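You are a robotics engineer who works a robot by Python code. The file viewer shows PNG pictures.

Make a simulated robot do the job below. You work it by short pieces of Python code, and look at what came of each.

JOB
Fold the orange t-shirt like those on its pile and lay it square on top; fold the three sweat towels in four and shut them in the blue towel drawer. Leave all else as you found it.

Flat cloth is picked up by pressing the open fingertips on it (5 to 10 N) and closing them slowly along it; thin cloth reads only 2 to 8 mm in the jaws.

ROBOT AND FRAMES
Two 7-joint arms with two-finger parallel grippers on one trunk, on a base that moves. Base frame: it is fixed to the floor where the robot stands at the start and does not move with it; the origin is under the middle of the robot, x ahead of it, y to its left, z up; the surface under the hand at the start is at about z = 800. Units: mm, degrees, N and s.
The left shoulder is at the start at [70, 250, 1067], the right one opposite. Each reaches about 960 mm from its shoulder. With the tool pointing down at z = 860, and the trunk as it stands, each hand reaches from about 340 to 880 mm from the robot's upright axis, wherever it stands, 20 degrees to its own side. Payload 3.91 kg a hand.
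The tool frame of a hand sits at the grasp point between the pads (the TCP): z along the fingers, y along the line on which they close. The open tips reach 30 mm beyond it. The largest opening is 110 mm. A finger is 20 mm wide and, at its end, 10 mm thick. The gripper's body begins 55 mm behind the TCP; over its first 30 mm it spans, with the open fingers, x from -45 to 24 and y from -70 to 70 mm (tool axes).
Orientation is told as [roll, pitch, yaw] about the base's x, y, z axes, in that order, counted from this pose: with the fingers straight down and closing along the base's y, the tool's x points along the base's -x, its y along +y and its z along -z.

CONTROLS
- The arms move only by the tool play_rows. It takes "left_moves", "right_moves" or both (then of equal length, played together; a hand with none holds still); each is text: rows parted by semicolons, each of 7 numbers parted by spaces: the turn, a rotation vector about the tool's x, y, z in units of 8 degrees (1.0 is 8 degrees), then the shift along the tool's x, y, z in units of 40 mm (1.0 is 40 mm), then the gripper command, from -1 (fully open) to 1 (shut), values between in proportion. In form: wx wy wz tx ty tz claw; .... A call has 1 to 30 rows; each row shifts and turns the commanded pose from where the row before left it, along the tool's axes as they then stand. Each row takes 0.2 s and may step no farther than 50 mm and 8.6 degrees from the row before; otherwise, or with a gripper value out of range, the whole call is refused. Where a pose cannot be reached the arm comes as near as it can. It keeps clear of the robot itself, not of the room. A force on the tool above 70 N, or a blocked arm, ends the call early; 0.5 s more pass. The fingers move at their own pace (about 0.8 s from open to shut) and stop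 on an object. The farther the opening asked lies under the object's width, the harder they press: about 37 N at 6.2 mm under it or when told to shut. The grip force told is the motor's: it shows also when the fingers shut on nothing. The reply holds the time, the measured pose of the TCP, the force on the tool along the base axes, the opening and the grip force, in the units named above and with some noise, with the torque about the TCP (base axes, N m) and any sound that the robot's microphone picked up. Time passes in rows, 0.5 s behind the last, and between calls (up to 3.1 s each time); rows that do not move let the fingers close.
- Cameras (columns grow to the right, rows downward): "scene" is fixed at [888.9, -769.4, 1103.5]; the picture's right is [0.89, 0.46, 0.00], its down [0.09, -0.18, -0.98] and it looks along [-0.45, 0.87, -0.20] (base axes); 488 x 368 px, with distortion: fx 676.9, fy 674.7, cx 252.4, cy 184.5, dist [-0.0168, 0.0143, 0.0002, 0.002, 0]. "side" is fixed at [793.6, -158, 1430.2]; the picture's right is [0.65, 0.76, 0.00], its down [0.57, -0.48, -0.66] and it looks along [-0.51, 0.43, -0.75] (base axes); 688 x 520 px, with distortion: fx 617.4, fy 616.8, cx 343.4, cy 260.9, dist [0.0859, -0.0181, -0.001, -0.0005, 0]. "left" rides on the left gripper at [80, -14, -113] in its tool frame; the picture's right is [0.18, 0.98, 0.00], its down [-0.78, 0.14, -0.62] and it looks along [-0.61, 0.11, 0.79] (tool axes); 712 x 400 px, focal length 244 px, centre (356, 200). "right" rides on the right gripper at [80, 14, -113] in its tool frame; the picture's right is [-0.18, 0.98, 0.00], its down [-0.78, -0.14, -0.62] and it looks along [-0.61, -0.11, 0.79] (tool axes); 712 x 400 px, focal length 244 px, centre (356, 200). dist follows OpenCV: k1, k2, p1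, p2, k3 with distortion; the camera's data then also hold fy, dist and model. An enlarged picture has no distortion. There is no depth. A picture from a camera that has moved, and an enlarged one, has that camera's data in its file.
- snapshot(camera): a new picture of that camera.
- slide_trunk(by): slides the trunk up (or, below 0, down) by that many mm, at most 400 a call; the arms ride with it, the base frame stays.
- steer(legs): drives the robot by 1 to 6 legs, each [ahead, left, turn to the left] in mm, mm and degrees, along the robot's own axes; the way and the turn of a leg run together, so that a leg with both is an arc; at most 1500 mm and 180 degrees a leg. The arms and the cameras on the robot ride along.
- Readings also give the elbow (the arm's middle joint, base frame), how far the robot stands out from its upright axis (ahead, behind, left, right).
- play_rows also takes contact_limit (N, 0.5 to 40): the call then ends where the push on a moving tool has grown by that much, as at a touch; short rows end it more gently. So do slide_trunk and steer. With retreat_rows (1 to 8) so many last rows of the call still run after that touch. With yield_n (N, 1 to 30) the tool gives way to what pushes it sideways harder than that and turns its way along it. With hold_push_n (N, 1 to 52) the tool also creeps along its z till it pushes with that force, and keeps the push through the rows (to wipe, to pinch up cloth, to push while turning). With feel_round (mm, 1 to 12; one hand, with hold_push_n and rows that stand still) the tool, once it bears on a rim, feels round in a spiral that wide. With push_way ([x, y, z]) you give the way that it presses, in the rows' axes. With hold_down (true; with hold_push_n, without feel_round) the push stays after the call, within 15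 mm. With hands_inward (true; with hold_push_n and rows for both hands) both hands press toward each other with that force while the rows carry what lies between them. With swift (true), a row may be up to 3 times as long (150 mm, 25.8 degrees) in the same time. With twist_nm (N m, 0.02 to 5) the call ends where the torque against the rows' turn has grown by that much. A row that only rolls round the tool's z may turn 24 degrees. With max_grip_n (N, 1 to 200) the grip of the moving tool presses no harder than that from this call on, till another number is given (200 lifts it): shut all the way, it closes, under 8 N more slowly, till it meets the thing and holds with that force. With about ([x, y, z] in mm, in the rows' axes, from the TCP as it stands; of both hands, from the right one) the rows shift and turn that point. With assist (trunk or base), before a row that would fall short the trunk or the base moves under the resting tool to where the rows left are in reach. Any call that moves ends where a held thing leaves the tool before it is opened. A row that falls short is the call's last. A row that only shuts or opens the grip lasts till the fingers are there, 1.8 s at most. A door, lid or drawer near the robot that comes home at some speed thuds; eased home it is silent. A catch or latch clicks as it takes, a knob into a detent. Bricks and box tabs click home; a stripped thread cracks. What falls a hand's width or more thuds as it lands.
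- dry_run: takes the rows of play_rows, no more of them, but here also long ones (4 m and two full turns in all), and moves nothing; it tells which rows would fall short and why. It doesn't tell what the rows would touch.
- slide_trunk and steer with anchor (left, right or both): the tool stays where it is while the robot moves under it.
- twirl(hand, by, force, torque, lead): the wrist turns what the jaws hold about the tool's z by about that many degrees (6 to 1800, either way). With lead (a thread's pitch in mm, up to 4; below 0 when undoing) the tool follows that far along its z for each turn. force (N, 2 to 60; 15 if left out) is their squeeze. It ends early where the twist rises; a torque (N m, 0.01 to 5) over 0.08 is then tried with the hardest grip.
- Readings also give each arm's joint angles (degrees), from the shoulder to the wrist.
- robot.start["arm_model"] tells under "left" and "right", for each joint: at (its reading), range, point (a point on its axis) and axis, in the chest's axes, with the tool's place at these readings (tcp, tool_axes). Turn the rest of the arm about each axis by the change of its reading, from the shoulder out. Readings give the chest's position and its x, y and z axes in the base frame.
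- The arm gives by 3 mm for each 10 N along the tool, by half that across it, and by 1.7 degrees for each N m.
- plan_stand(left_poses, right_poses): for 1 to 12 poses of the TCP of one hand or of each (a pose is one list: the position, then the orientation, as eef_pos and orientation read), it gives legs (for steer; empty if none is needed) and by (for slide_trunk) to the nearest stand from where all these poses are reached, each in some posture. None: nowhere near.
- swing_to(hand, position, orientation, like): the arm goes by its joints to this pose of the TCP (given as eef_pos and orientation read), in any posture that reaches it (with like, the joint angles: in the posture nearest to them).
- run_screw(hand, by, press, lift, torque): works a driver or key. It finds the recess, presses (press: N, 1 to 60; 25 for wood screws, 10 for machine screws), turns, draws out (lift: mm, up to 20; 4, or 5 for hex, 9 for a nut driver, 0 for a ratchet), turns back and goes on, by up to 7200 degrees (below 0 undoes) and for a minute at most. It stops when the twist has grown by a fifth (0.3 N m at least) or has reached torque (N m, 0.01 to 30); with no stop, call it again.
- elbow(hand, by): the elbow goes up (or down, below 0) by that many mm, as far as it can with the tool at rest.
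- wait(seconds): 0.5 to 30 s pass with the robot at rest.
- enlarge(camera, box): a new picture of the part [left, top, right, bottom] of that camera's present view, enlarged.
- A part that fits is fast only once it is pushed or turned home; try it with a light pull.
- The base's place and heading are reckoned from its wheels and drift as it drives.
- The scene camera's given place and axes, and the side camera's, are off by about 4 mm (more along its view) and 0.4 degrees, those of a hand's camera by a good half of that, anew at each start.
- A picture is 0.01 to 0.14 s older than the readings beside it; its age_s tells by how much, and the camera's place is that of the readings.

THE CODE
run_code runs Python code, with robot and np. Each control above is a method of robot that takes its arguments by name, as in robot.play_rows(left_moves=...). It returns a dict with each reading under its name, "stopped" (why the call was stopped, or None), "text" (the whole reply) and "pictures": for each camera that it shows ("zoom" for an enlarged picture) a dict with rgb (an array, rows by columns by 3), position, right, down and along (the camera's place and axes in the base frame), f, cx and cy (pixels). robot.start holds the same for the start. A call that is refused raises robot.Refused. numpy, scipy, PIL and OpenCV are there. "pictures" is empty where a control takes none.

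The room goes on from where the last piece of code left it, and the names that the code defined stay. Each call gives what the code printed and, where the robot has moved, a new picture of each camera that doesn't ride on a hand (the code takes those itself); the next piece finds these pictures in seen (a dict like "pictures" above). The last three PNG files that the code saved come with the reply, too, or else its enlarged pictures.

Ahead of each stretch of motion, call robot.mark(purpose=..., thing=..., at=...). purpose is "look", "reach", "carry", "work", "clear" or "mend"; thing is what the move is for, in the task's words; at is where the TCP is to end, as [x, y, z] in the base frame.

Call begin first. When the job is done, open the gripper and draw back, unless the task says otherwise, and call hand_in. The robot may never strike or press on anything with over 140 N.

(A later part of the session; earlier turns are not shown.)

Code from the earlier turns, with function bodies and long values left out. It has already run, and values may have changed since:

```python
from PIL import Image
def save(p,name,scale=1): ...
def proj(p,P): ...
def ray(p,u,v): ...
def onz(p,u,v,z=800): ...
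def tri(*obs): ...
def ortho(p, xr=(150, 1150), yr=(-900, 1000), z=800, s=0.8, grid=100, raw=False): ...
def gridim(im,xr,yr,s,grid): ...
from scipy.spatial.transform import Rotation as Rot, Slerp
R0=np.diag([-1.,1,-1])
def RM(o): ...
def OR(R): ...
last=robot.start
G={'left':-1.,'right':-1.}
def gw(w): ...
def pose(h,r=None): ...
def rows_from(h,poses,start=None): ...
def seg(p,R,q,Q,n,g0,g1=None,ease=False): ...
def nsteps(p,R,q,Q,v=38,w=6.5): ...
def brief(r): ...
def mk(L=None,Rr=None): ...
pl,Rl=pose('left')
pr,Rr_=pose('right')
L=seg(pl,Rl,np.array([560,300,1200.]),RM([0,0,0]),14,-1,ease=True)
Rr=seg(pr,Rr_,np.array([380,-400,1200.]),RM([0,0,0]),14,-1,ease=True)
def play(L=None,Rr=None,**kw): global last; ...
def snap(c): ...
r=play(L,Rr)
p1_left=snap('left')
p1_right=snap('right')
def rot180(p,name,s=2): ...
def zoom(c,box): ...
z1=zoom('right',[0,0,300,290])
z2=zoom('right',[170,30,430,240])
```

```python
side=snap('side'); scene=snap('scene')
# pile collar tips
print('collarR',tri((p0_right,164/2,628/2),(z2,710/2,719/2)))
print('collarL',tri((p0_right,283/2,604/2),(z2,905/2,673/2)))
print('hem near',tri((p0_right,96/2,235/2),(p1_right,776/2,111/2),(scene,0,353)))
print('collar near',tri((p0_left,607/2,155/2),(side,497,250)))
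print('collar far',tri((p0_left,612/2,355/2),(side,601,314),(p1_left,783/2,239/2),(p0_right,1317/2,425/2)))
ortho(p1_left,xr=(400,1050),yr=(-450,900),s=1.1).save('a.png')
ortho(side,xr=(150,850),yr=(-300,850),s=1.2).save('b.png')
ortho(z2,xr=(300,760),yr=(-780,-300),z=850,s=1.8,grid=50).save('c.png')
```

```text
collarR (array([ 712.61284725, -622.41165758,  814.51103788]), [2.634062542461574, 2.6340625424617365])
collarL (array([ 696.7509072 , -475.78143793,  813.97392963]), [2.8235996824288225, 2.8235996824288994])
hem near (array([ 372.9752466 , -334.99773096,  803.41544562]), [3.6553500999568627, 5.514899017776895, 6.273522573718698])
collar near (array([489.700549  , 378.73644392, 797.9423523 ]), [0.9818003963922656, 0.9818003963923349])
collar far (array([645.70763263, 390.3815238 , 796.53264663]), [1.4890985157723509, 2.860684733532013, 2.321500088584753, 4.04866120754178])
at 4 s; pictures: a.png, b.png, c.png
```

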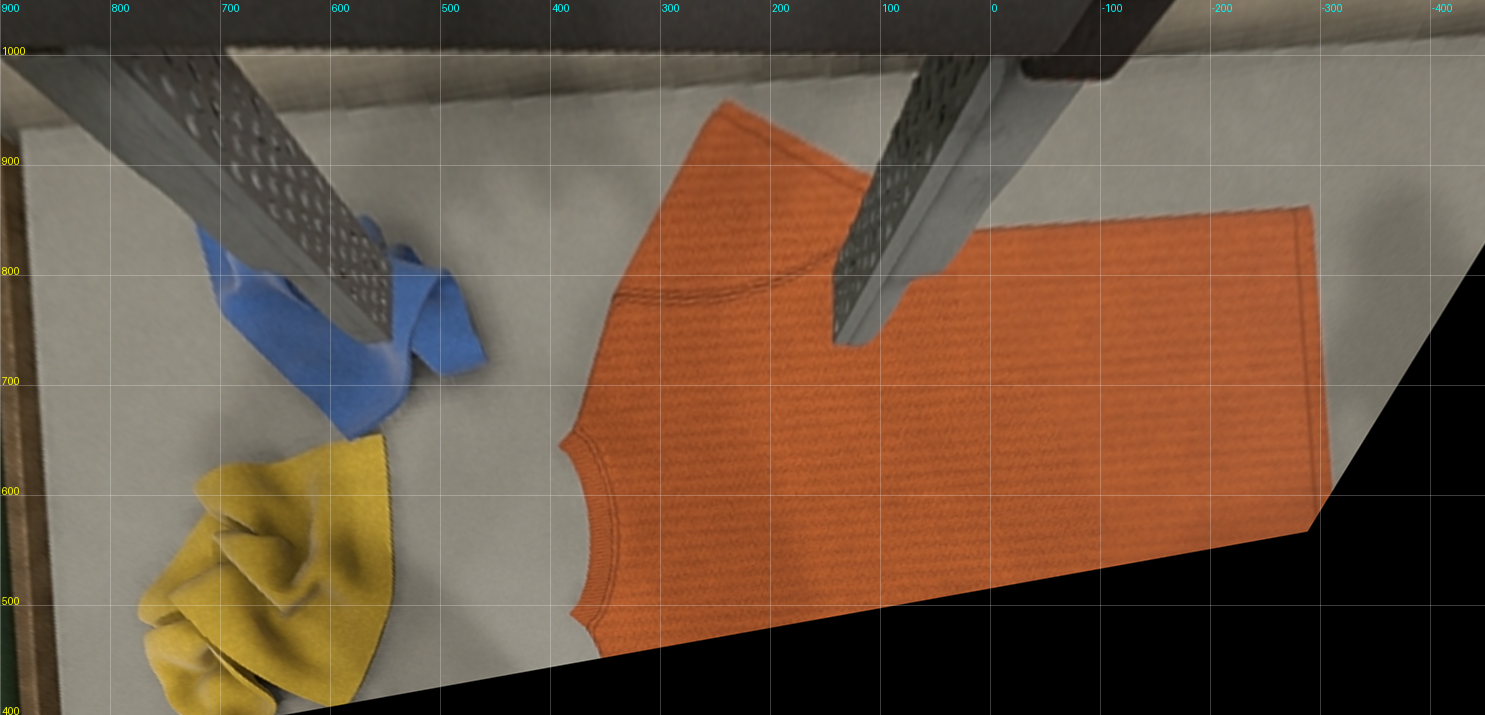

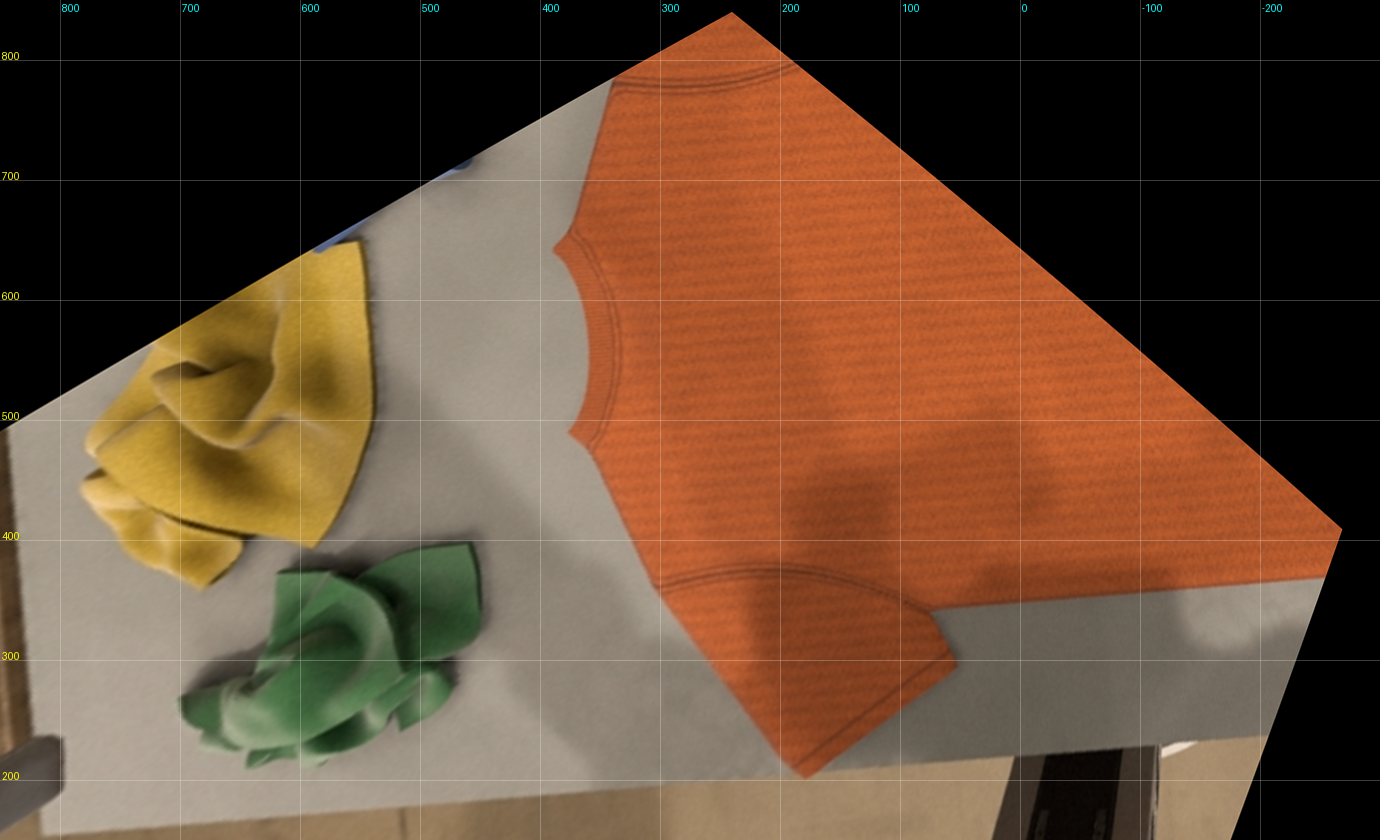

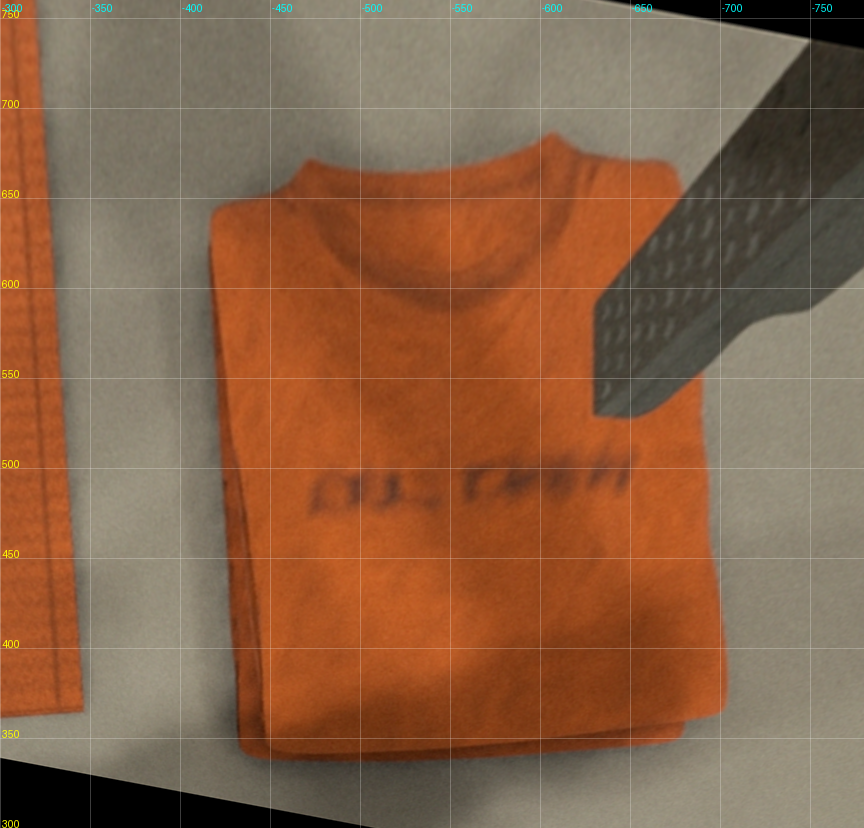

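```python
print('chest',tri((side,178,163),(scene,95,187)),tri((side,198,112),(scene,114,135)))
O=np.array([617.,-321,0]); U=np.array([-0.070,0.9975,0]); V=np.array([0.9975,0.070,0])
def SP(u,v,z=830): return O+u*U+v*V+np.array([0,0,z])
def dry(L=None,Rr=None):
    r=robot.dry_run(**mk(L,Rr)); return r['text']
def RT(yaw,tilt=0,tdir=4.):
    # yaw about z, then tilt so that the fingers point toward direction tdir (deg, in base xy)
    a=np.radians(tdir); ax=np.array([np.sin(a),-np.cos(a),0])
    return Rot.from_rotvec(ax*np.radians(tilt)).as_matrix()@RM([0,0,yaw])
print(RT(0,25,0)[:,2])
print(SP(510,-342),SP(30,-222),SP(515,342),SP(30,222))
for yawL,yawR in [(4,4),(-86,94),(-60,60),(94,-86)]:
  for dx in [0,-60,-120]:
    off=np.array([dx,0,0])
    L=[(SP(510,-342,900)-off,RT(yawL),0),(SP(510,-342)-off,RT(yawL),0),(SP(510,-135,1010)-off,RT(yawL,-15),0),(SP(510,72,850)-off,RT(yawL,-30),0)]
    Rr=[(SP(30,-222,900)-off,RT(yawR),0),(SP(30,-222)-off,RT(yawR),0),(SP(30,-135,910)-off,RT(yawR,-15),0),(SP(30,-48,850)-off,RT(yawR,-30),0)]
    print('near',yawL,yawR,dx,dry(L,Rr))
for tilt in [0,15,25,35]:
  for dx in [0,60]:
    off=np.array([dx,0,0])
    L=[(SP(515,342,900)-off,RT(4,tilt),0),(SP(515,342)-off,RT(4,tilt),0)]
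    Rr=[(SP(30,222,900)-off,RT(4,tilt),0),(SP(30,222)-off,RT(4,tilt),0)]
    print('far',tilt,dx,dry(L,Rr))
```

```text
chest (array([133.92397917, 102.41440893, 873.53467162]), [1.5782656920376064, 1.5782656920376992]) (array([157.14455993, 134.15595075, 957.98882321]), [2.107820790576357, 2.107820790576449])
[ 0.42261826  0.         -0.90630779]
[240.155 163.785 830.   ] [ 393.455 -306.615  830.   ] [922.095  216.6525 830.    ] [ 836.345 -275.535  830.   ]
near 4 4 0 left hand would fall short: row 1, 2, 3 (row 1: joint 4 at its end (1 is at the shoulder); short by 121.0 mm and 1.0 degrees; another posture of the arm reaches the last pose; with assist the robot looks for a place from which the rows are in reach)
near 4 4 -60 left hand would fall short: row 1, 2 (row 1: joint 4 at its end (1 is at the shoulder); short by 53.0 mm and 0.0 degrees; another posture of the arm reaches the last pose; with assist the robot looks for a place from which the rows are in reach)
near 4 4 -120 left hand would fall short: row 4 (row 4: joint 6 at its end (1 is at the shoulder); short by 30.0 mm and 2.0 degrees; no clear posture reaches the last pose from here; it does with the base 100.0 mm ahead and 0.0 to the left; it does with the tool turned by [2.0, -30.0, 0.0] degrees about the base axes; with assist the robot looks for a place from which the rows are in reach)
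near -86 94 0 left hand would fall short: row 1, 2, 3 (row 1: joint 4 at its end (1 is at the shoulder); short by 121.0 mm and 23.0 degrees; another posture of the arm reaches the last pose; with assist the robot looks for a place from which the rows are in reach)
near -86 94 -60 left hand would fall short: row 1, 2 (row 1: joint 4 at its end (1 is at the shoulder); short by 53.0 mm and 11.0 degrees; another posture of the arm reaches the last pose; with assist the robot looks for a place from which the rows are in reach)
near -86 94 -120 left hand would fall short: row 4 (row 4: joint 6 at its end (1 is at the shoulder); short by 30.0 mm and 2.0 degrees; no clear posture reaches the last pose from here; it does with the base 100.0 mm ahead and 0.0 to the left; it does with the tool turned by [2.0, -30.0, 0.0] degrees about the base axes; with assist the robot looks for a place from which the rows are in reach)
near -60 60 0 left hand would fall short: row 1, 2, 3 (row 1: joint 4 at its end (1 is at the shoulder); short by 121.0 mm and 16.0 degrees; another posture of the arm reaches the last pose; with assist the robot looks for a place from which the rows are in reach)
near -60 60 -60 left hand would fall short: row 1, 2 (row 1: joint 4 at its end (1 is at the shoulder); short by 53.0 mm and 8.0 degrees; another posture of the arm reaches the last pose; with assist the robot looks for a place from which the rows are in reach)
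near -60 60 -120 left hand would fall short: row 4 (row 4: joint 6 at its end (1 is at the shoulder); short by 30.0 mm and 2.0 degrees; no clear posture reaches the last pose from here; it does with the base 100.0 mm ahead and 0.0 to the left; it does with the tool turned by [-6.0, -29.0, 5.0] degrees about the base axes; with assist the robot looks for a place from which the rows are in reach)
near 94 -86 0 left hand would fall short: row 1, 2, 3 (row 1: joint 4 at its end (1 is at the shoulder); short by 121.0 mm and 24.0 degrees; another posture of the arm reaches the last pose; with assist the robot looks for a place from which the rows are in reach)
near 94 -86 -60 left hand would fall short: row 1, 2, 3 (row 1: joint 4 at its end (1 is at the shoulder); short by 53.0 mm and 12.0 degrees; another posture of the arm reaches the last pose; with assist the robot looks for a place from which the rows are in reach)
near 94 -86 -120 left hand would fall short: row 2, 4 (row 2: joint 3, 7 at its end (1 is at the shoulder); short by 65.0 mm and 0.0 degrees; no clear posture reaches the last pose from here; it does with the base 100.0 mm ahead and 0.0 to the left; it does with the tool turned by [2.0, -30.0, 0.0] degrees about the base axes; with assist the robot looks for a place from which the rows are in reach)
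far 0 0 left hand would fall short: row 1, 2 (row 1: joint 4 at its end (1 is at the shoulder); short by 113.0 mm and 1.0 degrees; no clear posture reaches the last pose from here; it does with the base 200.0 mm ahead and 0.0 to the left; with assist the robot looks for a place from which the rows are in reach)
far 0 60 left hand would fall short: row 1, 2 (row 1: the arm is stretched; short by 31.0 mm and 0.0 degrees; no clear posture reaches the last pose from here; it does with the base 100.0 mm ahead and 0.0 to the left; it does with the tool turned by [2.0, -30.0, 0.0] degrees about the base axes; with assist the robot looks for a place from which the rows are in reach)
far 15 0 left hand would fall short: row 1, 2 (row 1: the arm is stretched; short by 50.0 mm and 1.0 degrees; no clear posture reaches the last pose from here; it does with the base 100.0 mm ahead and 0.0 to the left; with assist the robot looks for a place from which the rows are in reach)
far 15 60 every row is in reach
far 25 0 left hand would fall short: row 2 (row 2: the arm is stretched; short by 34.0 mm and 0.0 degrees; the last pose is in reach with the trunk moved by -50.0 mm; with assist the robot looks for a place from which the rows are in reach)
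far 25 60 every row is in reach
far 35 0 every row is in reach
far 35 60 every row is in reach
at 4 s; pictures: scene, side
```

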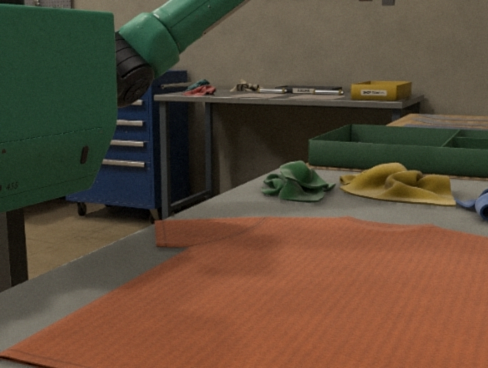

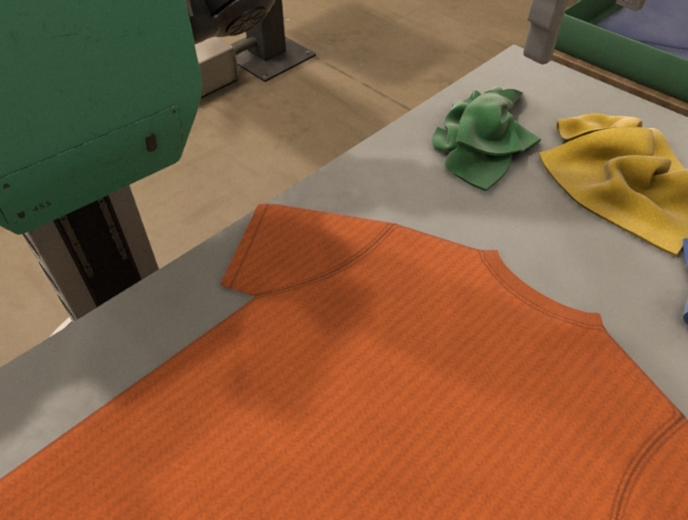

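```python
AM=robot.start['arm_model']
def rod(a,t):
    K=np.array([[0,-a[2],a[1]],[a[2],0,-a[0]],[-a[1],a[0],0]]); return np.eye(3)+np.sin(t)*K+(1-np.cos(t))*K@K
_AM={h:(np.array(AM[h]['at']),np.array(AM[h]['point']),np.array([np.array(a)/np.linalg.norm(a) for a in AM[h]['axis']]),np.array(AM[h]['tcp']),np.array(AM[h]['tool_axes']).T,np.array(AM[h]['range'])) for h in AM}
def fk(h,q):
    at,pt,ax,tcp,TA,_=_AM[h]; R=np.eye(3); t=np.zeros(3); P=[];A=[]
    for i in range(7):
        P.append(R@pt[i]+t); A.append(R@ax[i])
        Ri=rod(ax[i],np.radians(q[i]-at[i])); t=t+R@(pt[i]-Ri@pt[i]); R=R@Ri
    return R@tcp+t,R@TA,np.array(P),np.array(A)
p,R,P,A=fk('right',last['right_joint angles']); C=np.array(last['chest axes']).T
print(C@p+last['chest position'],OR(C@R),C@P[3]+last['chest position'],last['right_eef_pos'],last['right_elbow'])
def ik(h,p,R,q0,it=80,mid=0.02):
    rng=_AM[h][5]; q=np.array(q0,float)
    for k in range(it):
        pp,RR,P,A=fk(h,q)
        e=np.r_[(p-pp)/300,Rot.from_matrix(R@RR.T).as_rotvec()]
        J=np.vstack([np.cross(A,pp-P).T/300,A.T])
        m=np.minimum(q-rng[:,0],rng[:,1]-q)
        g=np.where(m<25,(25-m)/25*np.sign(rng.mean(1)-q),0)*0.06*(k<it-15)
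        Jp=J.T@np.linalg.inv(J@J.T+1e-3*np.eye(6))
        dq=Jp@e+(np.eye(7)-Jp@J)@g
        s=np.abs(dq).max(); dq*=min(1,0.25/max(s,1e-9))
        q=np.clip(q+np.degrees(dq),rng[:,0],rng[:,1])
    pp,RR,P,A=fk(h,q)
    return q,np.linalg.norm(p-pp),np.degrees(Rot.from_matrix(R@RR.T).magnitude()),P
def chk(h,poses,base=(0,0,0),zc=1066,q0=None,pr=True):
    q=np.array(q0 if q0 is not None else last[h+'_joint angles']); Rz=Rot.from_euler('z',base[2],degrees=True).as_matrix(); c=np.array([base[0]+2,base[1],zc]); worst=99;res=[]
    for ps in poses:
        q,e,er,P=ik(h,Rz.T@(ps[0]-c),Rz.T@ps[1],q); rng=_AM[h][5]
        m=np.minimum(q-rng[:,0],rng[:,1]-q); mm=m.min() if e<2 else -e
        worst=min(worst,mm)
        if pr: print('  ',h[0],np.round(ps[0]),'q',np.round(q).astype(int),'err %.0f %.0f margin %.0f j%d'%(e,er,m.min(),m.argmin()+1),'elbow',np.round(Rz@P[3]+c))
    return worst,q
for zc in [1066,1150]:
  for bx in [-60,-110]:
    print(zc,bx)
    chk('left',[(SP(510,-342,900),RT(4)),(SP(510,-342),RT(4)),(SP(510,-135,1010),RT(4,-10)),(SP(510,72,850),RT(4,-20))],(bx,0,0),zc)
    chk('right',[(SP(30,-222),RT(4)),(SP(30,-48,850),RT(4,-25))],(bx,0,0),zc)
```

```text
[ 374.47781643 -402.6633057  1201.32669948] [ 0.24627418 -0.18458336 -0.30111409] [ 124.931765   -617.4658626  1219.38703411] [378.3, -400.9, 1200.3] [125.9, -615.1, 1220.9]
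1066 -60
   l [240. 164. 900.] q [ 127   41 -122  144  101  -64  101] err 38 5 margin 0 j4 elbow [ 262.  500. 1248.]
   l [240. 164. 830.] q [ 110   41 -122  144   82  -67  108] err 33 4 margin 0 j4 elbow [ 304.  500. 1166.]
   l [ 447.  178. 1010.] q [ 122   40 -112  106  122  -88   64] err 0 0 margin 27 j6 elbow [ 281.  492. 1231.]
   l [653. 193. 850.] q [  99   17 -120   51  125  -92   31] err 0 0 margin 23 j6 elbow [ 392.  351. 1116.]
   r [ 393. -307.  830.] q [ 110   63 -122  125   90  -74   55] err 0 0 margin 19 j4 elbow [ 195. -601. 1124.]
   r [ 567. -294.  850.] q [ 104   34 -123   73  121  -93   27] err 0 0 margin 22 j6 elbow [ 341. -462. 1140.]
1066 -110
   l [240. 164. 900.] q [ 125   42 -122  141  101  -66   93] err 0 0 margin 3 j4 elbow [ 217.  504. 1235.]
   l [240. 164. 830.] q [ 111   42 -122  141   86  -67   99] err 0 0 margin 3 j4 elbow [ 250.  504. 1167.]
   l [ 447.  178. 1010.] q [ 120   36 -113   97  122  -89   58] err 0 0 margin 26 j6 elbow [ 250.  470. 1228.]
   l [653. 193. 850.] q [  93    6 -123   23  128 -100   18] err 0 0 margin 15 j6 elbow [ 358.  271. 1079.]
   r [ 393. -307.  830.] q [ 110   58 -122  116   93  -72   51] err 0 0 margin 25 j3 elbow [ 174. -583. 1133.]
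   r [ 567. -294.  850.] q [ 101   27 -124   59  123  -96   19] err 0 0 margin 19 j6 elbow [ 317. -419. 1129.]
1150 -60
   l [240. 164. 900.] q [ 107   41 -123  144   79  -68  109] err 29 4 margin 0 j4 elbow [ 310.  499. 1234.]
   l [240. 164. 830.] q [  91   42 -122  144   64  -71  110] err 0 0 margin 0 j4 elbow [ 318.  503. 1148.]
   l [ 447.  178. 1010.] q [ 111   42 -110  109  112  -84   67] err 0 0 margin 31 j6 elbow [ 302.  500. 1257.]
   l [653. 193. 850.] q [  88   17 -112   47  115  -90   31] err 0 0 margin 25 j6 elbow [ 396.  348. 1133.]
   r [ 393. -307.  830.] q [  98   61 -122  122   80  -67   57] err 0 0 margin 22 j4 elbow [ 214. -595. 1169.]
   r [ 567. -294.  850.] q [  93   34 -118   70  114  -89   27] err 0 0 margin 26 j6 elbow [ 350. -460. 1162.]
1150 -110
   l [240. 164. 900.] q [ 108   42 -123  140   83  -67  100] err 0 0 margin 4 j4 elbow [ 255.  503. 1238.]
   l [240. 164. 830.] q [  95   42 -122  137   70  -68  102] err 0 0 margin 7 j4 elbow [ 267.  503. 1166.]
   l [ 447.  178. 1010.] q [ 110   38 -111  100  113  -85   60] err 0 0 margin 30 j6 elbow [ 268.  479. 1258.]
   l [653. 193. 850.] q [  82    0 -116    8  118  -99   12] err 0 0 margin 6 j4 elbow [ 354.  228. 1090.]
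   r [ 393. -307.  830.] q [  99   56 -122  113   85  -65   53] err 0 0 margin 25 j3 elbow [ 192. -576. 1176.]
   r [ 567. -294.  850.] q [  92   26 -121   55  118  -91   19] err 0 0 margin 24 j6 elbow [ 325. -413. 1156.]
at 4 s; pictures: none, as the robot has not moved
```

```python
from scipy.interpolate import CubicSpline
def steer(legs,**kw):
    global last
    r=robot.steer(legs=legs,**kw); last=r; return r
def trunk(by,**kw):
    global last
    r=robot.slide_trunk(by=by,**kw); last=r; return r
def path(h,wps,n=None,v=36,w=6.5,g=None,ease=True,start=None,gfrac=(0,1)):
    # smooth path through waypoints [(p,R),...]; returns n poses
    p,R=start or pose(h); g0=G[h]; g1=g0 if g is None else g
    Ps=[p]+[np.array(a[0],float) for a in wps]; Rs=[R]+[a[1] for a in wps]
    d=[max(np.linalg.norm(Ps[i+1]-Ps[i])/v,np.degrees(Rot.from_matrix(Rs[i].T@Rs[i+1]).magnitude())/w,1e-3) for i in range(len(wps))]
    T=np.r_[0,np.cumsum(d)]
    if n is None: n=int(np.ceil(T[-1]*1.1))
    n=max(n,1)
    if len(Ps)>2:
        from scipy.interpolate import PchipInterpolator
        cs=PchipInterpolator(T,np.array(Ps))
    else: cs=lambda t: Ps[0]+(Ps[1]-Ps[0])*t/T[-1]
    sl=Slerp(T,Rot.from_matrix(Rs)); out=[]
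    for i in range(1,n+1):
        s=i/n; s0=s
        if ease: s=0.55*s+0.45*(3*s*s-2*s**3)
        t=min(s*T[-1],T[-1])
        out.append((np.array(cs(t)),sl(t).as_matrix(),g0+(g1-g0)*float(np.clip((s0-gfrac[0])/(gfrac[1]-gfrac[0]),0,1))))
    return out
def both(Lw,Rw,gl=None,gr=None,**kw):
    n=max(len(path('left',Lw,**kw)),len(path('right',Rw,**kw)))
    return path('left',Lw,n=n,g=gl,**kw),path('right',Rw,n=n,g=gr,**kw)
robot.mark(purpose='reach',thing='orange t-shirt, near sleeve and hem corner',at=[242,172,890])
r=steer([[-115,0,0]]); print(r['text'])
gL=np.array([241.,176,890]); gR=SP(24,-219,890)
L,Rr=both([(gL+[60,0,90],RT(-70)),(gL,RT(-90))],[(gR,RT(94))],gw(36),gw(36))
print(len(L),dry(L,Rr))
```

```text
t: 5.9
left_eef_pos: [444.4, 301.4, 1200.8]
left_orientation: [0.0, 0.0, 0.2]
left_contact_force: [-0.1, 0.0, 0.2]
left_moment: [0.01, -0.01, 0.01]
left_gripper_width: 110.1
left_grip_force: 0.0
left_joint angles: [140.2, 43.8, -114.8, 87.1, 123.9, -103.8, 39.6]
left_elbow: [154.0, 514.9, 1292.8]
right_eef_pos: [268.7, -399.3, 1199.5]
right_orientation: [0.1, 0.2, 0.0]
right_contact_force: [0.0, 0.1, 0.1]
right_moment: [-0.01, 0.0, 0.0]
right_gripper_width: 110.1
right_grip_force: 0.1
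right_joint angles: [163.7, 68.2, -122.9, 110.8, 127.2, -115.5, 43.8]
right_elbow: [16.1, -615.0, 1221.2]
trunk travel left (down, up): [-502.0, 438.0]
robot x, y, heading: [-113.5, 3.0, 0.3]
stands out: [610.0, 290.0, 600.0, 700.0]
chest position: [-109.7, -0.3, 1066.4]
chest axes: [[1.0, 0.0044, -0.0033], [-0.0044, 1.0, 0.0004], [0.0033, -0.0004, 1.0]]
16 every row is in reach
at 6 s; pictures: scene, side
```

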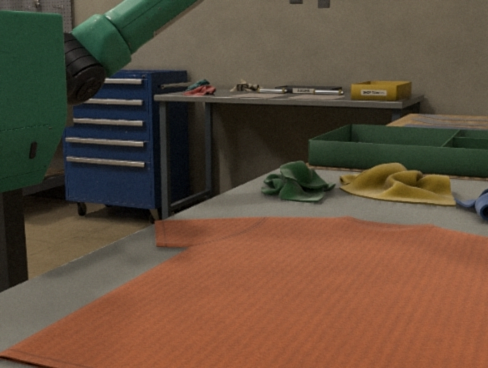

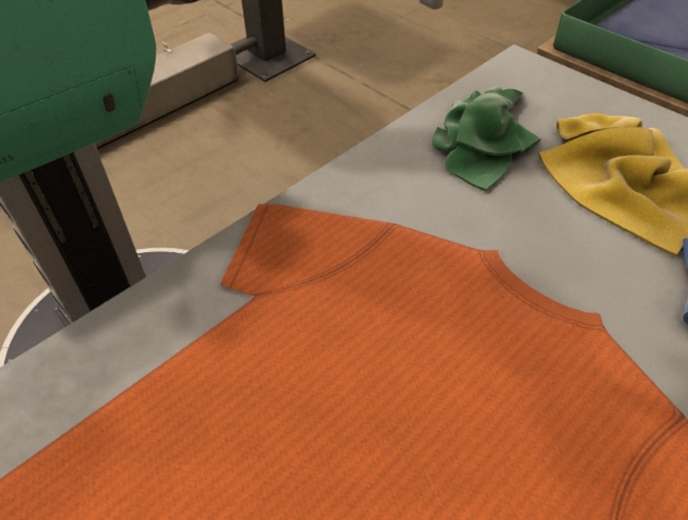

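```python
p2_right=snap('right');p2_left=snap('left')
save(p2_right,'a.png',2);save(p2_left,'b.png',2)
save(zoom('scene',[50,50,230,230]),'c.png',2)
```

```text
at 6 s; pictures: a.png, b.png, c.png
```

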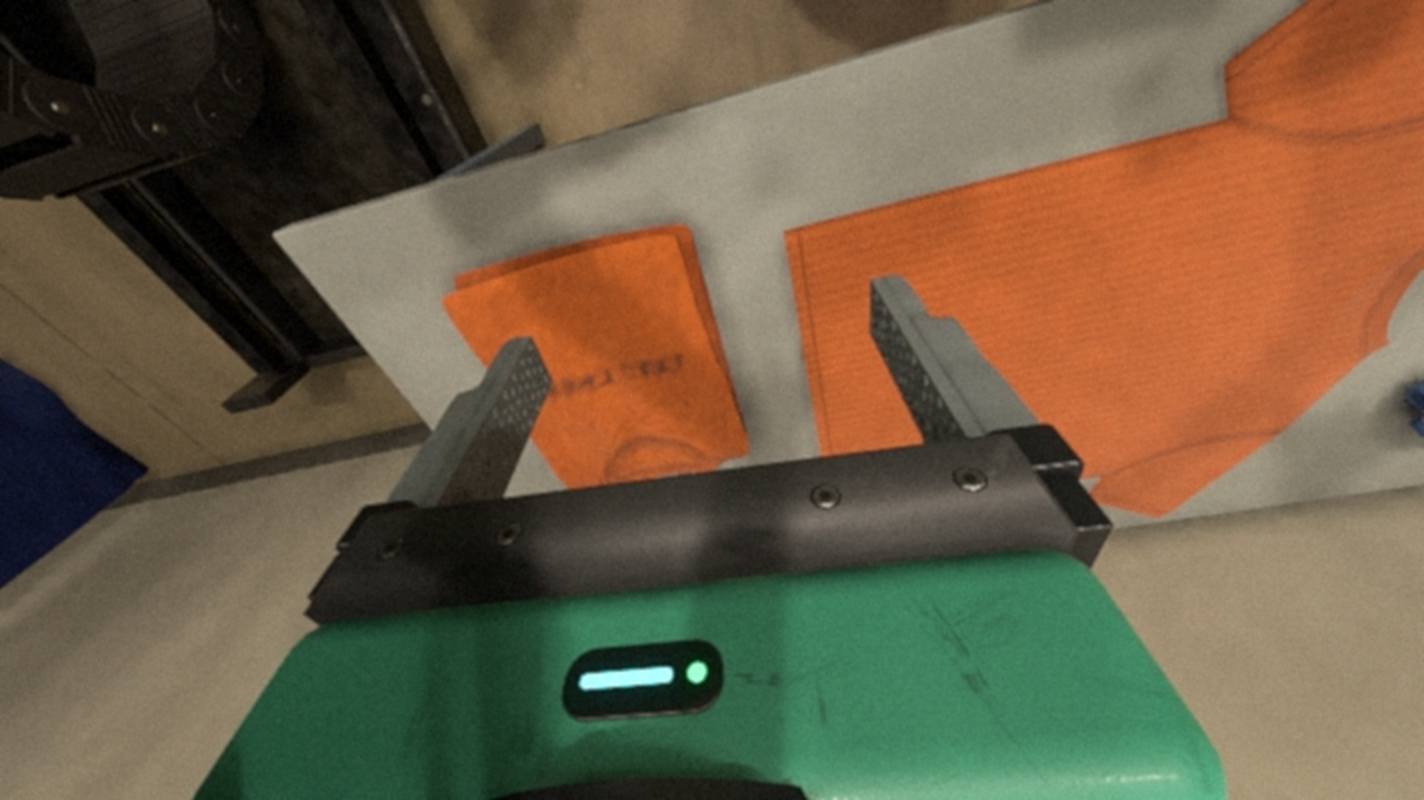

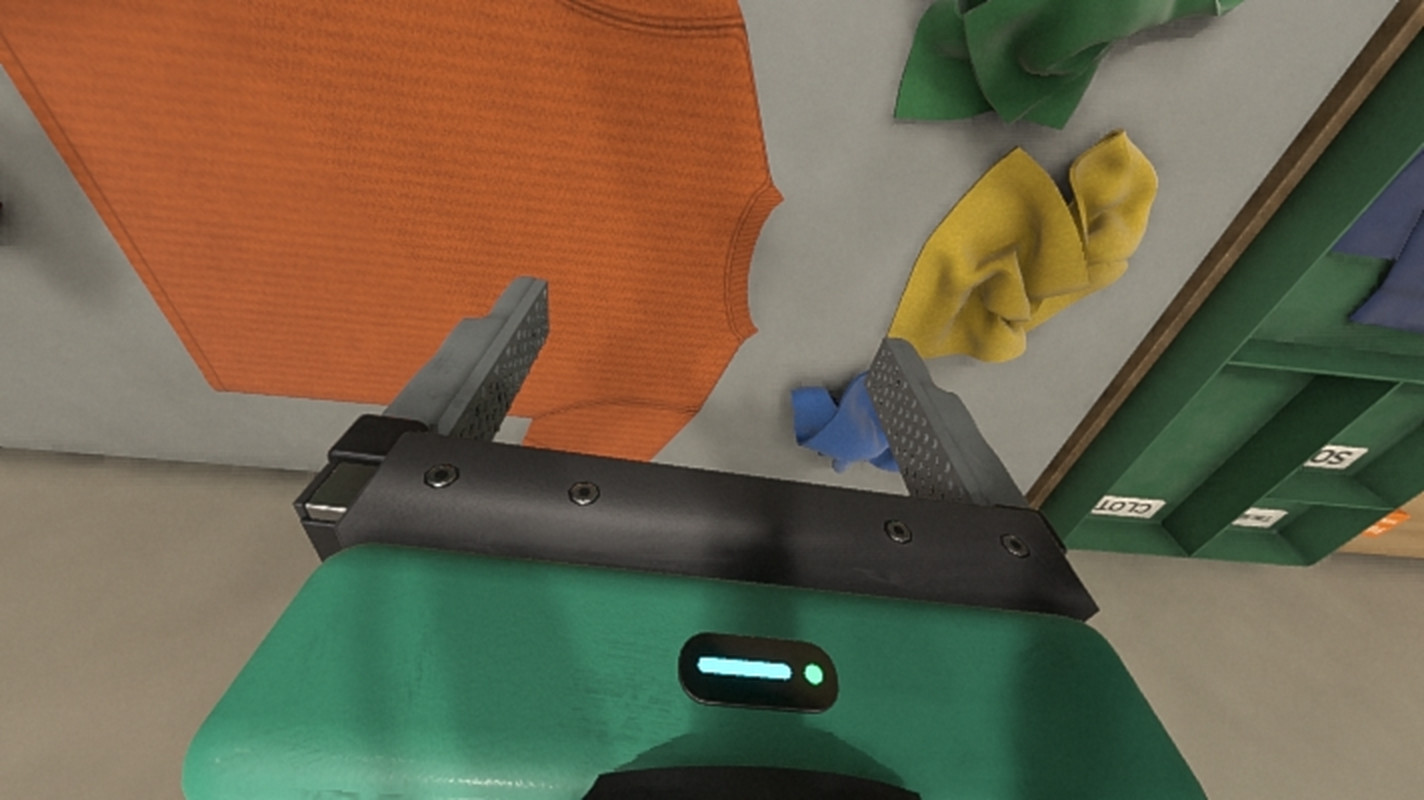

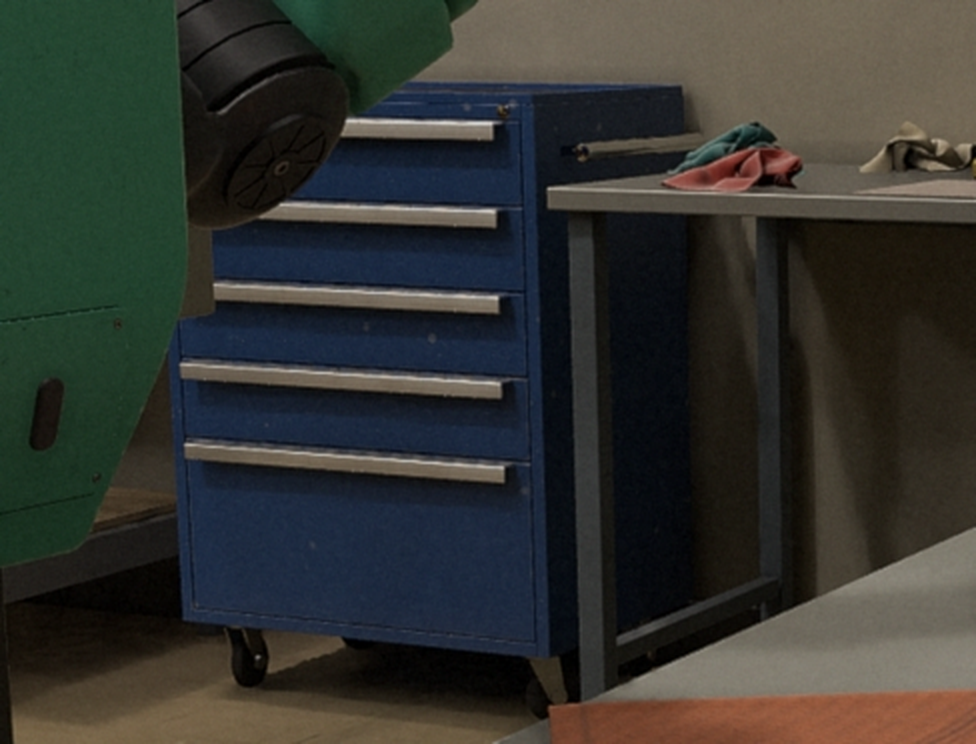

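```python
r=play(L,Rr); print(brief(r))
def pics(a='a.png',b='b.png'):
    global pL,pR
    pL=snap('left');pR=snap('right')
    if a: save(pL,a,2)
    if b: save(pR,b,2)
pics()
def hcat(ims,name):
    W=sum(i.width for i in ims)+5*len(ims);H=max(i.height for i in ims);I=Image.new('RGB',(W,H),(255,255,255));x=0
    for i in ims: I.paste(i,(x,0));x+=i.width+5
    I.save(name)
hcat([ortho(pL,xr=(170,370),yr=(60,280),s=3,grid=20),ortho(pR,xr=(320,520),yr=(-420,-200),s=3,grid=20)],'c.png')
```

```text
t=10.2 stop=None
 l p=[241.6 175.4 889.7] o=[  0.1   0.  -90. ] F=[-0.1  0.1  0. ] w=35.8 gf=0.1 q=[ 116   47 -114  142   97  -74    0]
 r p=[ 396.8 -313.2  890.9] o=[-0.1  0.3 93.8] F=[ 0.3  0.  -0.2] w=35.8 gf=0.1 q=[ 118   60 -122  117   99  -77  -42]
at 10 s; pictures: scene, side, a.png, b.png, c.png
```

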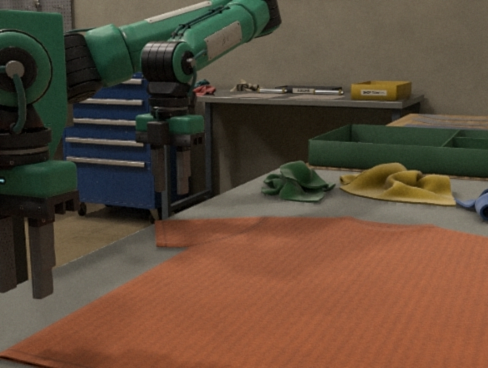

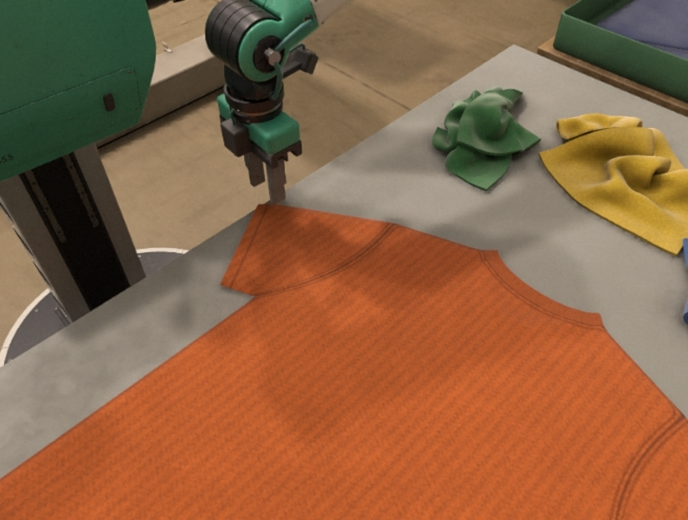

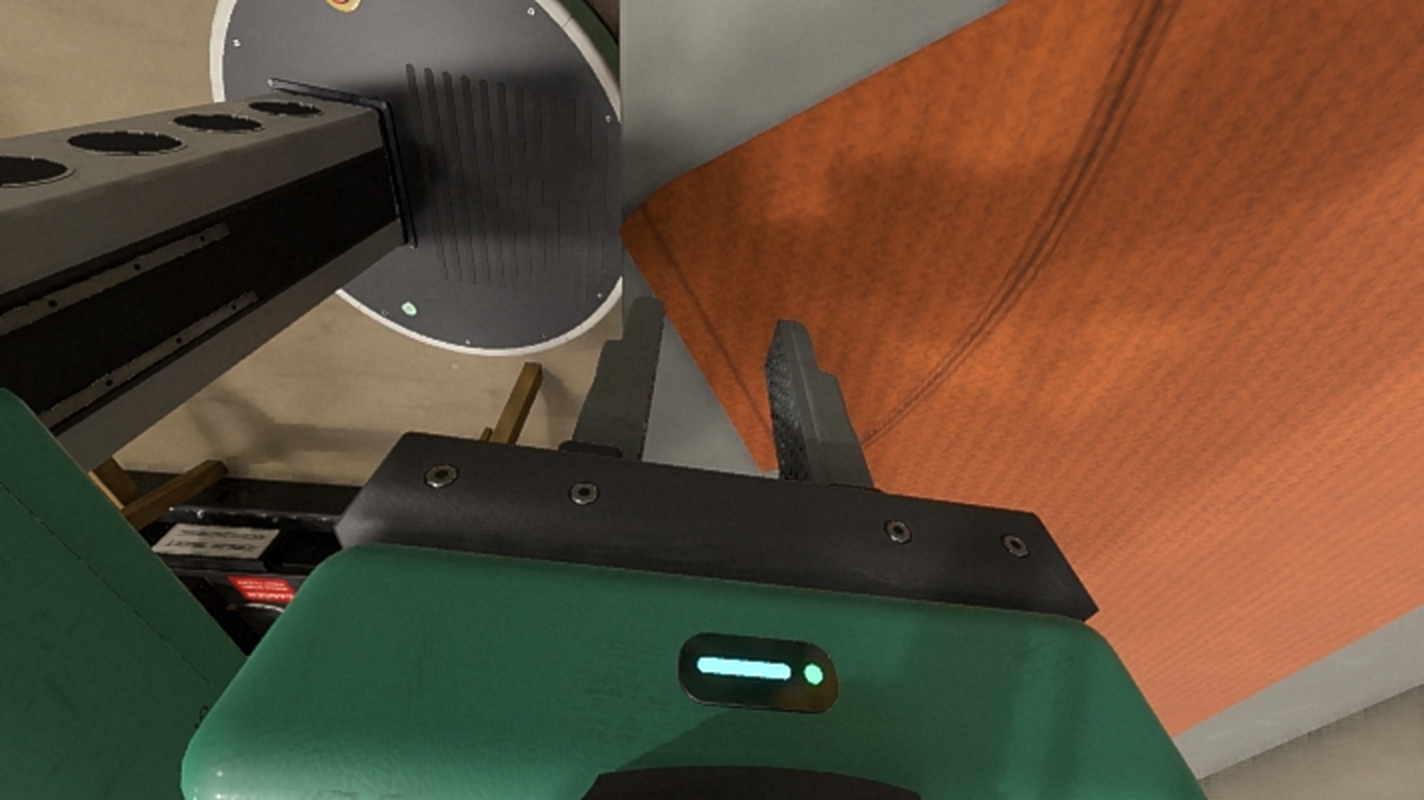

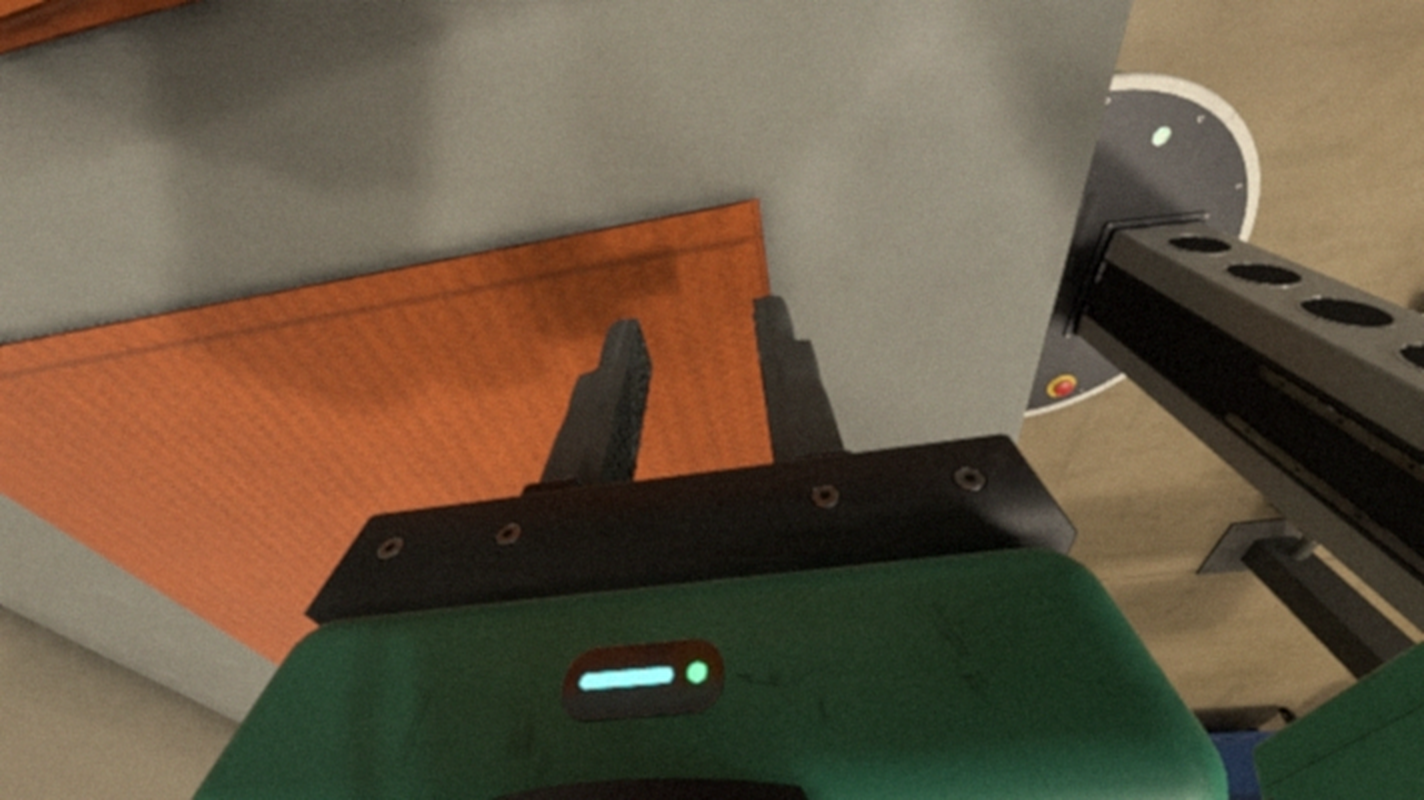

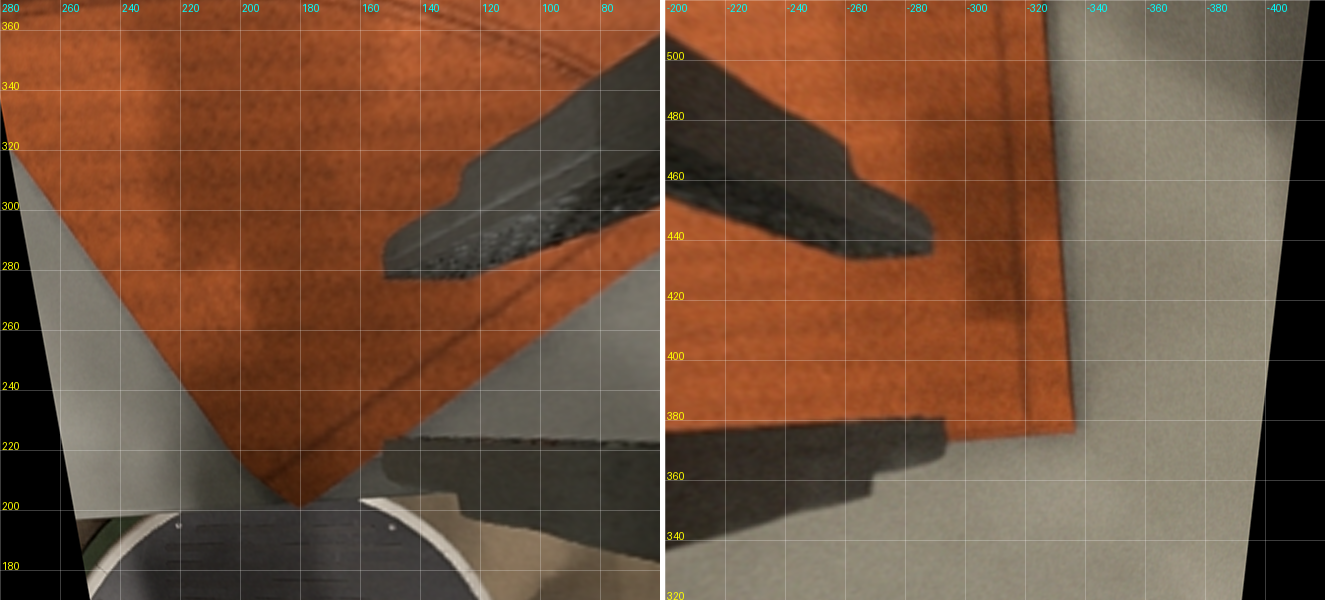

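```python
gL=np.array([239.,177,838]); gR=np.array([401.,-314,838])
L,Rr=both([(gL,RT(-90))],[(gR,RT(94))],v=20)
r=play(L,Rr); print(brief(r))
def still(h,n,g=None):
    p,R=pose(h); return [(p,R,G[h] if g is None else g)]*n
r=play(still('left',5),still('right',5),hold_push_n=7); print(r['text'])
```

```text
t=11.3 stop=None
 l p=[239.1 177.  838.1] o=[  0.    0.  -90.1] F=[-0.2 -0.1  0.3] w=35.8 gf=0.0 q=[ 109   46 -118  142   86  -71    3]
 r p=[ 400.8 -313.6  837.6] o=[ 0.2 -0.2 94.3] F=[-0.2 -0.1 -0.2] w=35.8 gf=0.1 q=[ 112   59 -124  115   94  -72  -42]
t: 12.5
left_eef_pos: [239.2, 176.9, 831.1]
left_orientation: [0.1, -0.1, -90.1]
left_contact_force: [1.5, 0.1, 7.2]
left_mean force: [0.17, -0.09, 1.52]
left_moment: [-0.01, 0.03, 0.01]
left_gripper_width: 35.8
left_grip_force: 0.0
left_joint angles: [107.8, 45.8, -119.0, 141.5, 84.9, -70.3, 3.2]
left_elbow: [234.9, 526.2, 1148.1]
right_eef_pos: [401.3, -313.3, 827.6]
right_orientation: [0.0, -0.2, 94.3]
right_contact_force: [0.0, 0.5, 5.8]
right_mean force: [0.14, -0.04, 0.73]
right_moment: [-0.03, -0.04, -0.01]
right_gripper_width: 35.8
right_grip_force: 0.0
right_joint angles: [110.8, 58.7, -123.7, 115.1, 93.3, -71.1, -41.4]
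right_elbow: [171.0, -581.9, 1136.0]
left joints allow a turn about the tool's z of: [170.0, -170.0]
right joints allow a turn about the tool's z of: [210.0, -130.0]
trunk travel left (down, up): [-502.0, 438.0]
robot x, y, heading: [-113.4, 3.0, 0.3]
stands out: [570.0, 290.0, 600.0, 670.0]
chest position: [-110.0, -0.1, 1067.7]
chest axes: [[1.0, 0.0044, -0.0027], [-0.0044, 1.0, 0.0004], [0.0027, -0.0004, 1.0]]
at 13 s; pictures: scene, side
```

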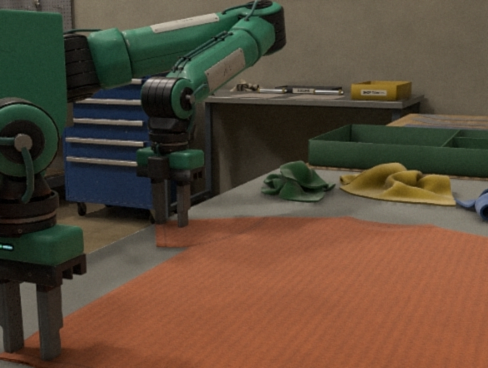

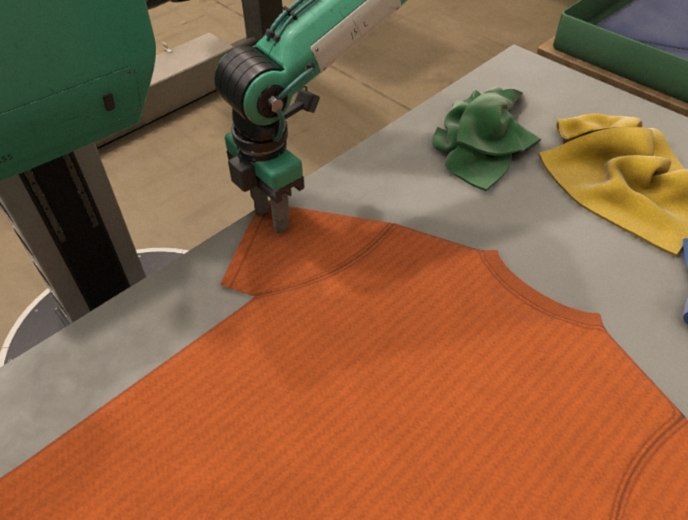

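```python
def closing(h,w0,dirv,n=6,frac=1.0,wend=4,pre=1,post=2):
    p,R=pose(h); out=[(p,R,gw(w0))]*pre; dirv=np.array(dirv,float)
    for i in range(1,n+1):
        w=w0+(wend-w0)*i/n
        out.append((p+dirv*frac*(w0-w)/2,R,gw(w) if i<n else 1.0))
    return out+[out[-1]]*post
robot.mark(purpose='work',thing='orange t-shirt, pinch near side',at=[255,177,831])
r=play(closing('left',36,[1,0,0]),closing('right',36,V),hold_push_n=7); print(brief(r))
pics(); save(zoom('scene',[0,150,250,368]),'c.png',2)
```

```text
t=14.5 stop=None
 l p=[255.  177.4 831.1] o=[ -0.2  -0.2 -90.1] F=[-1.9 -0.5  6.6] w=3.2 gf=25.5 q=[ 108   46 -119  139   86  -70    0]
 r p=[ 417.2 -311.8  827.5] o=[-0.1 -0.4 94.3] F=[-2.   0.2  6.6] w=2.6 gf=26.0 q=[ 110   57 -123  112   94  -71  -43]
at 15 s; pictures: scene, side, a.png, b.png, c.png
```

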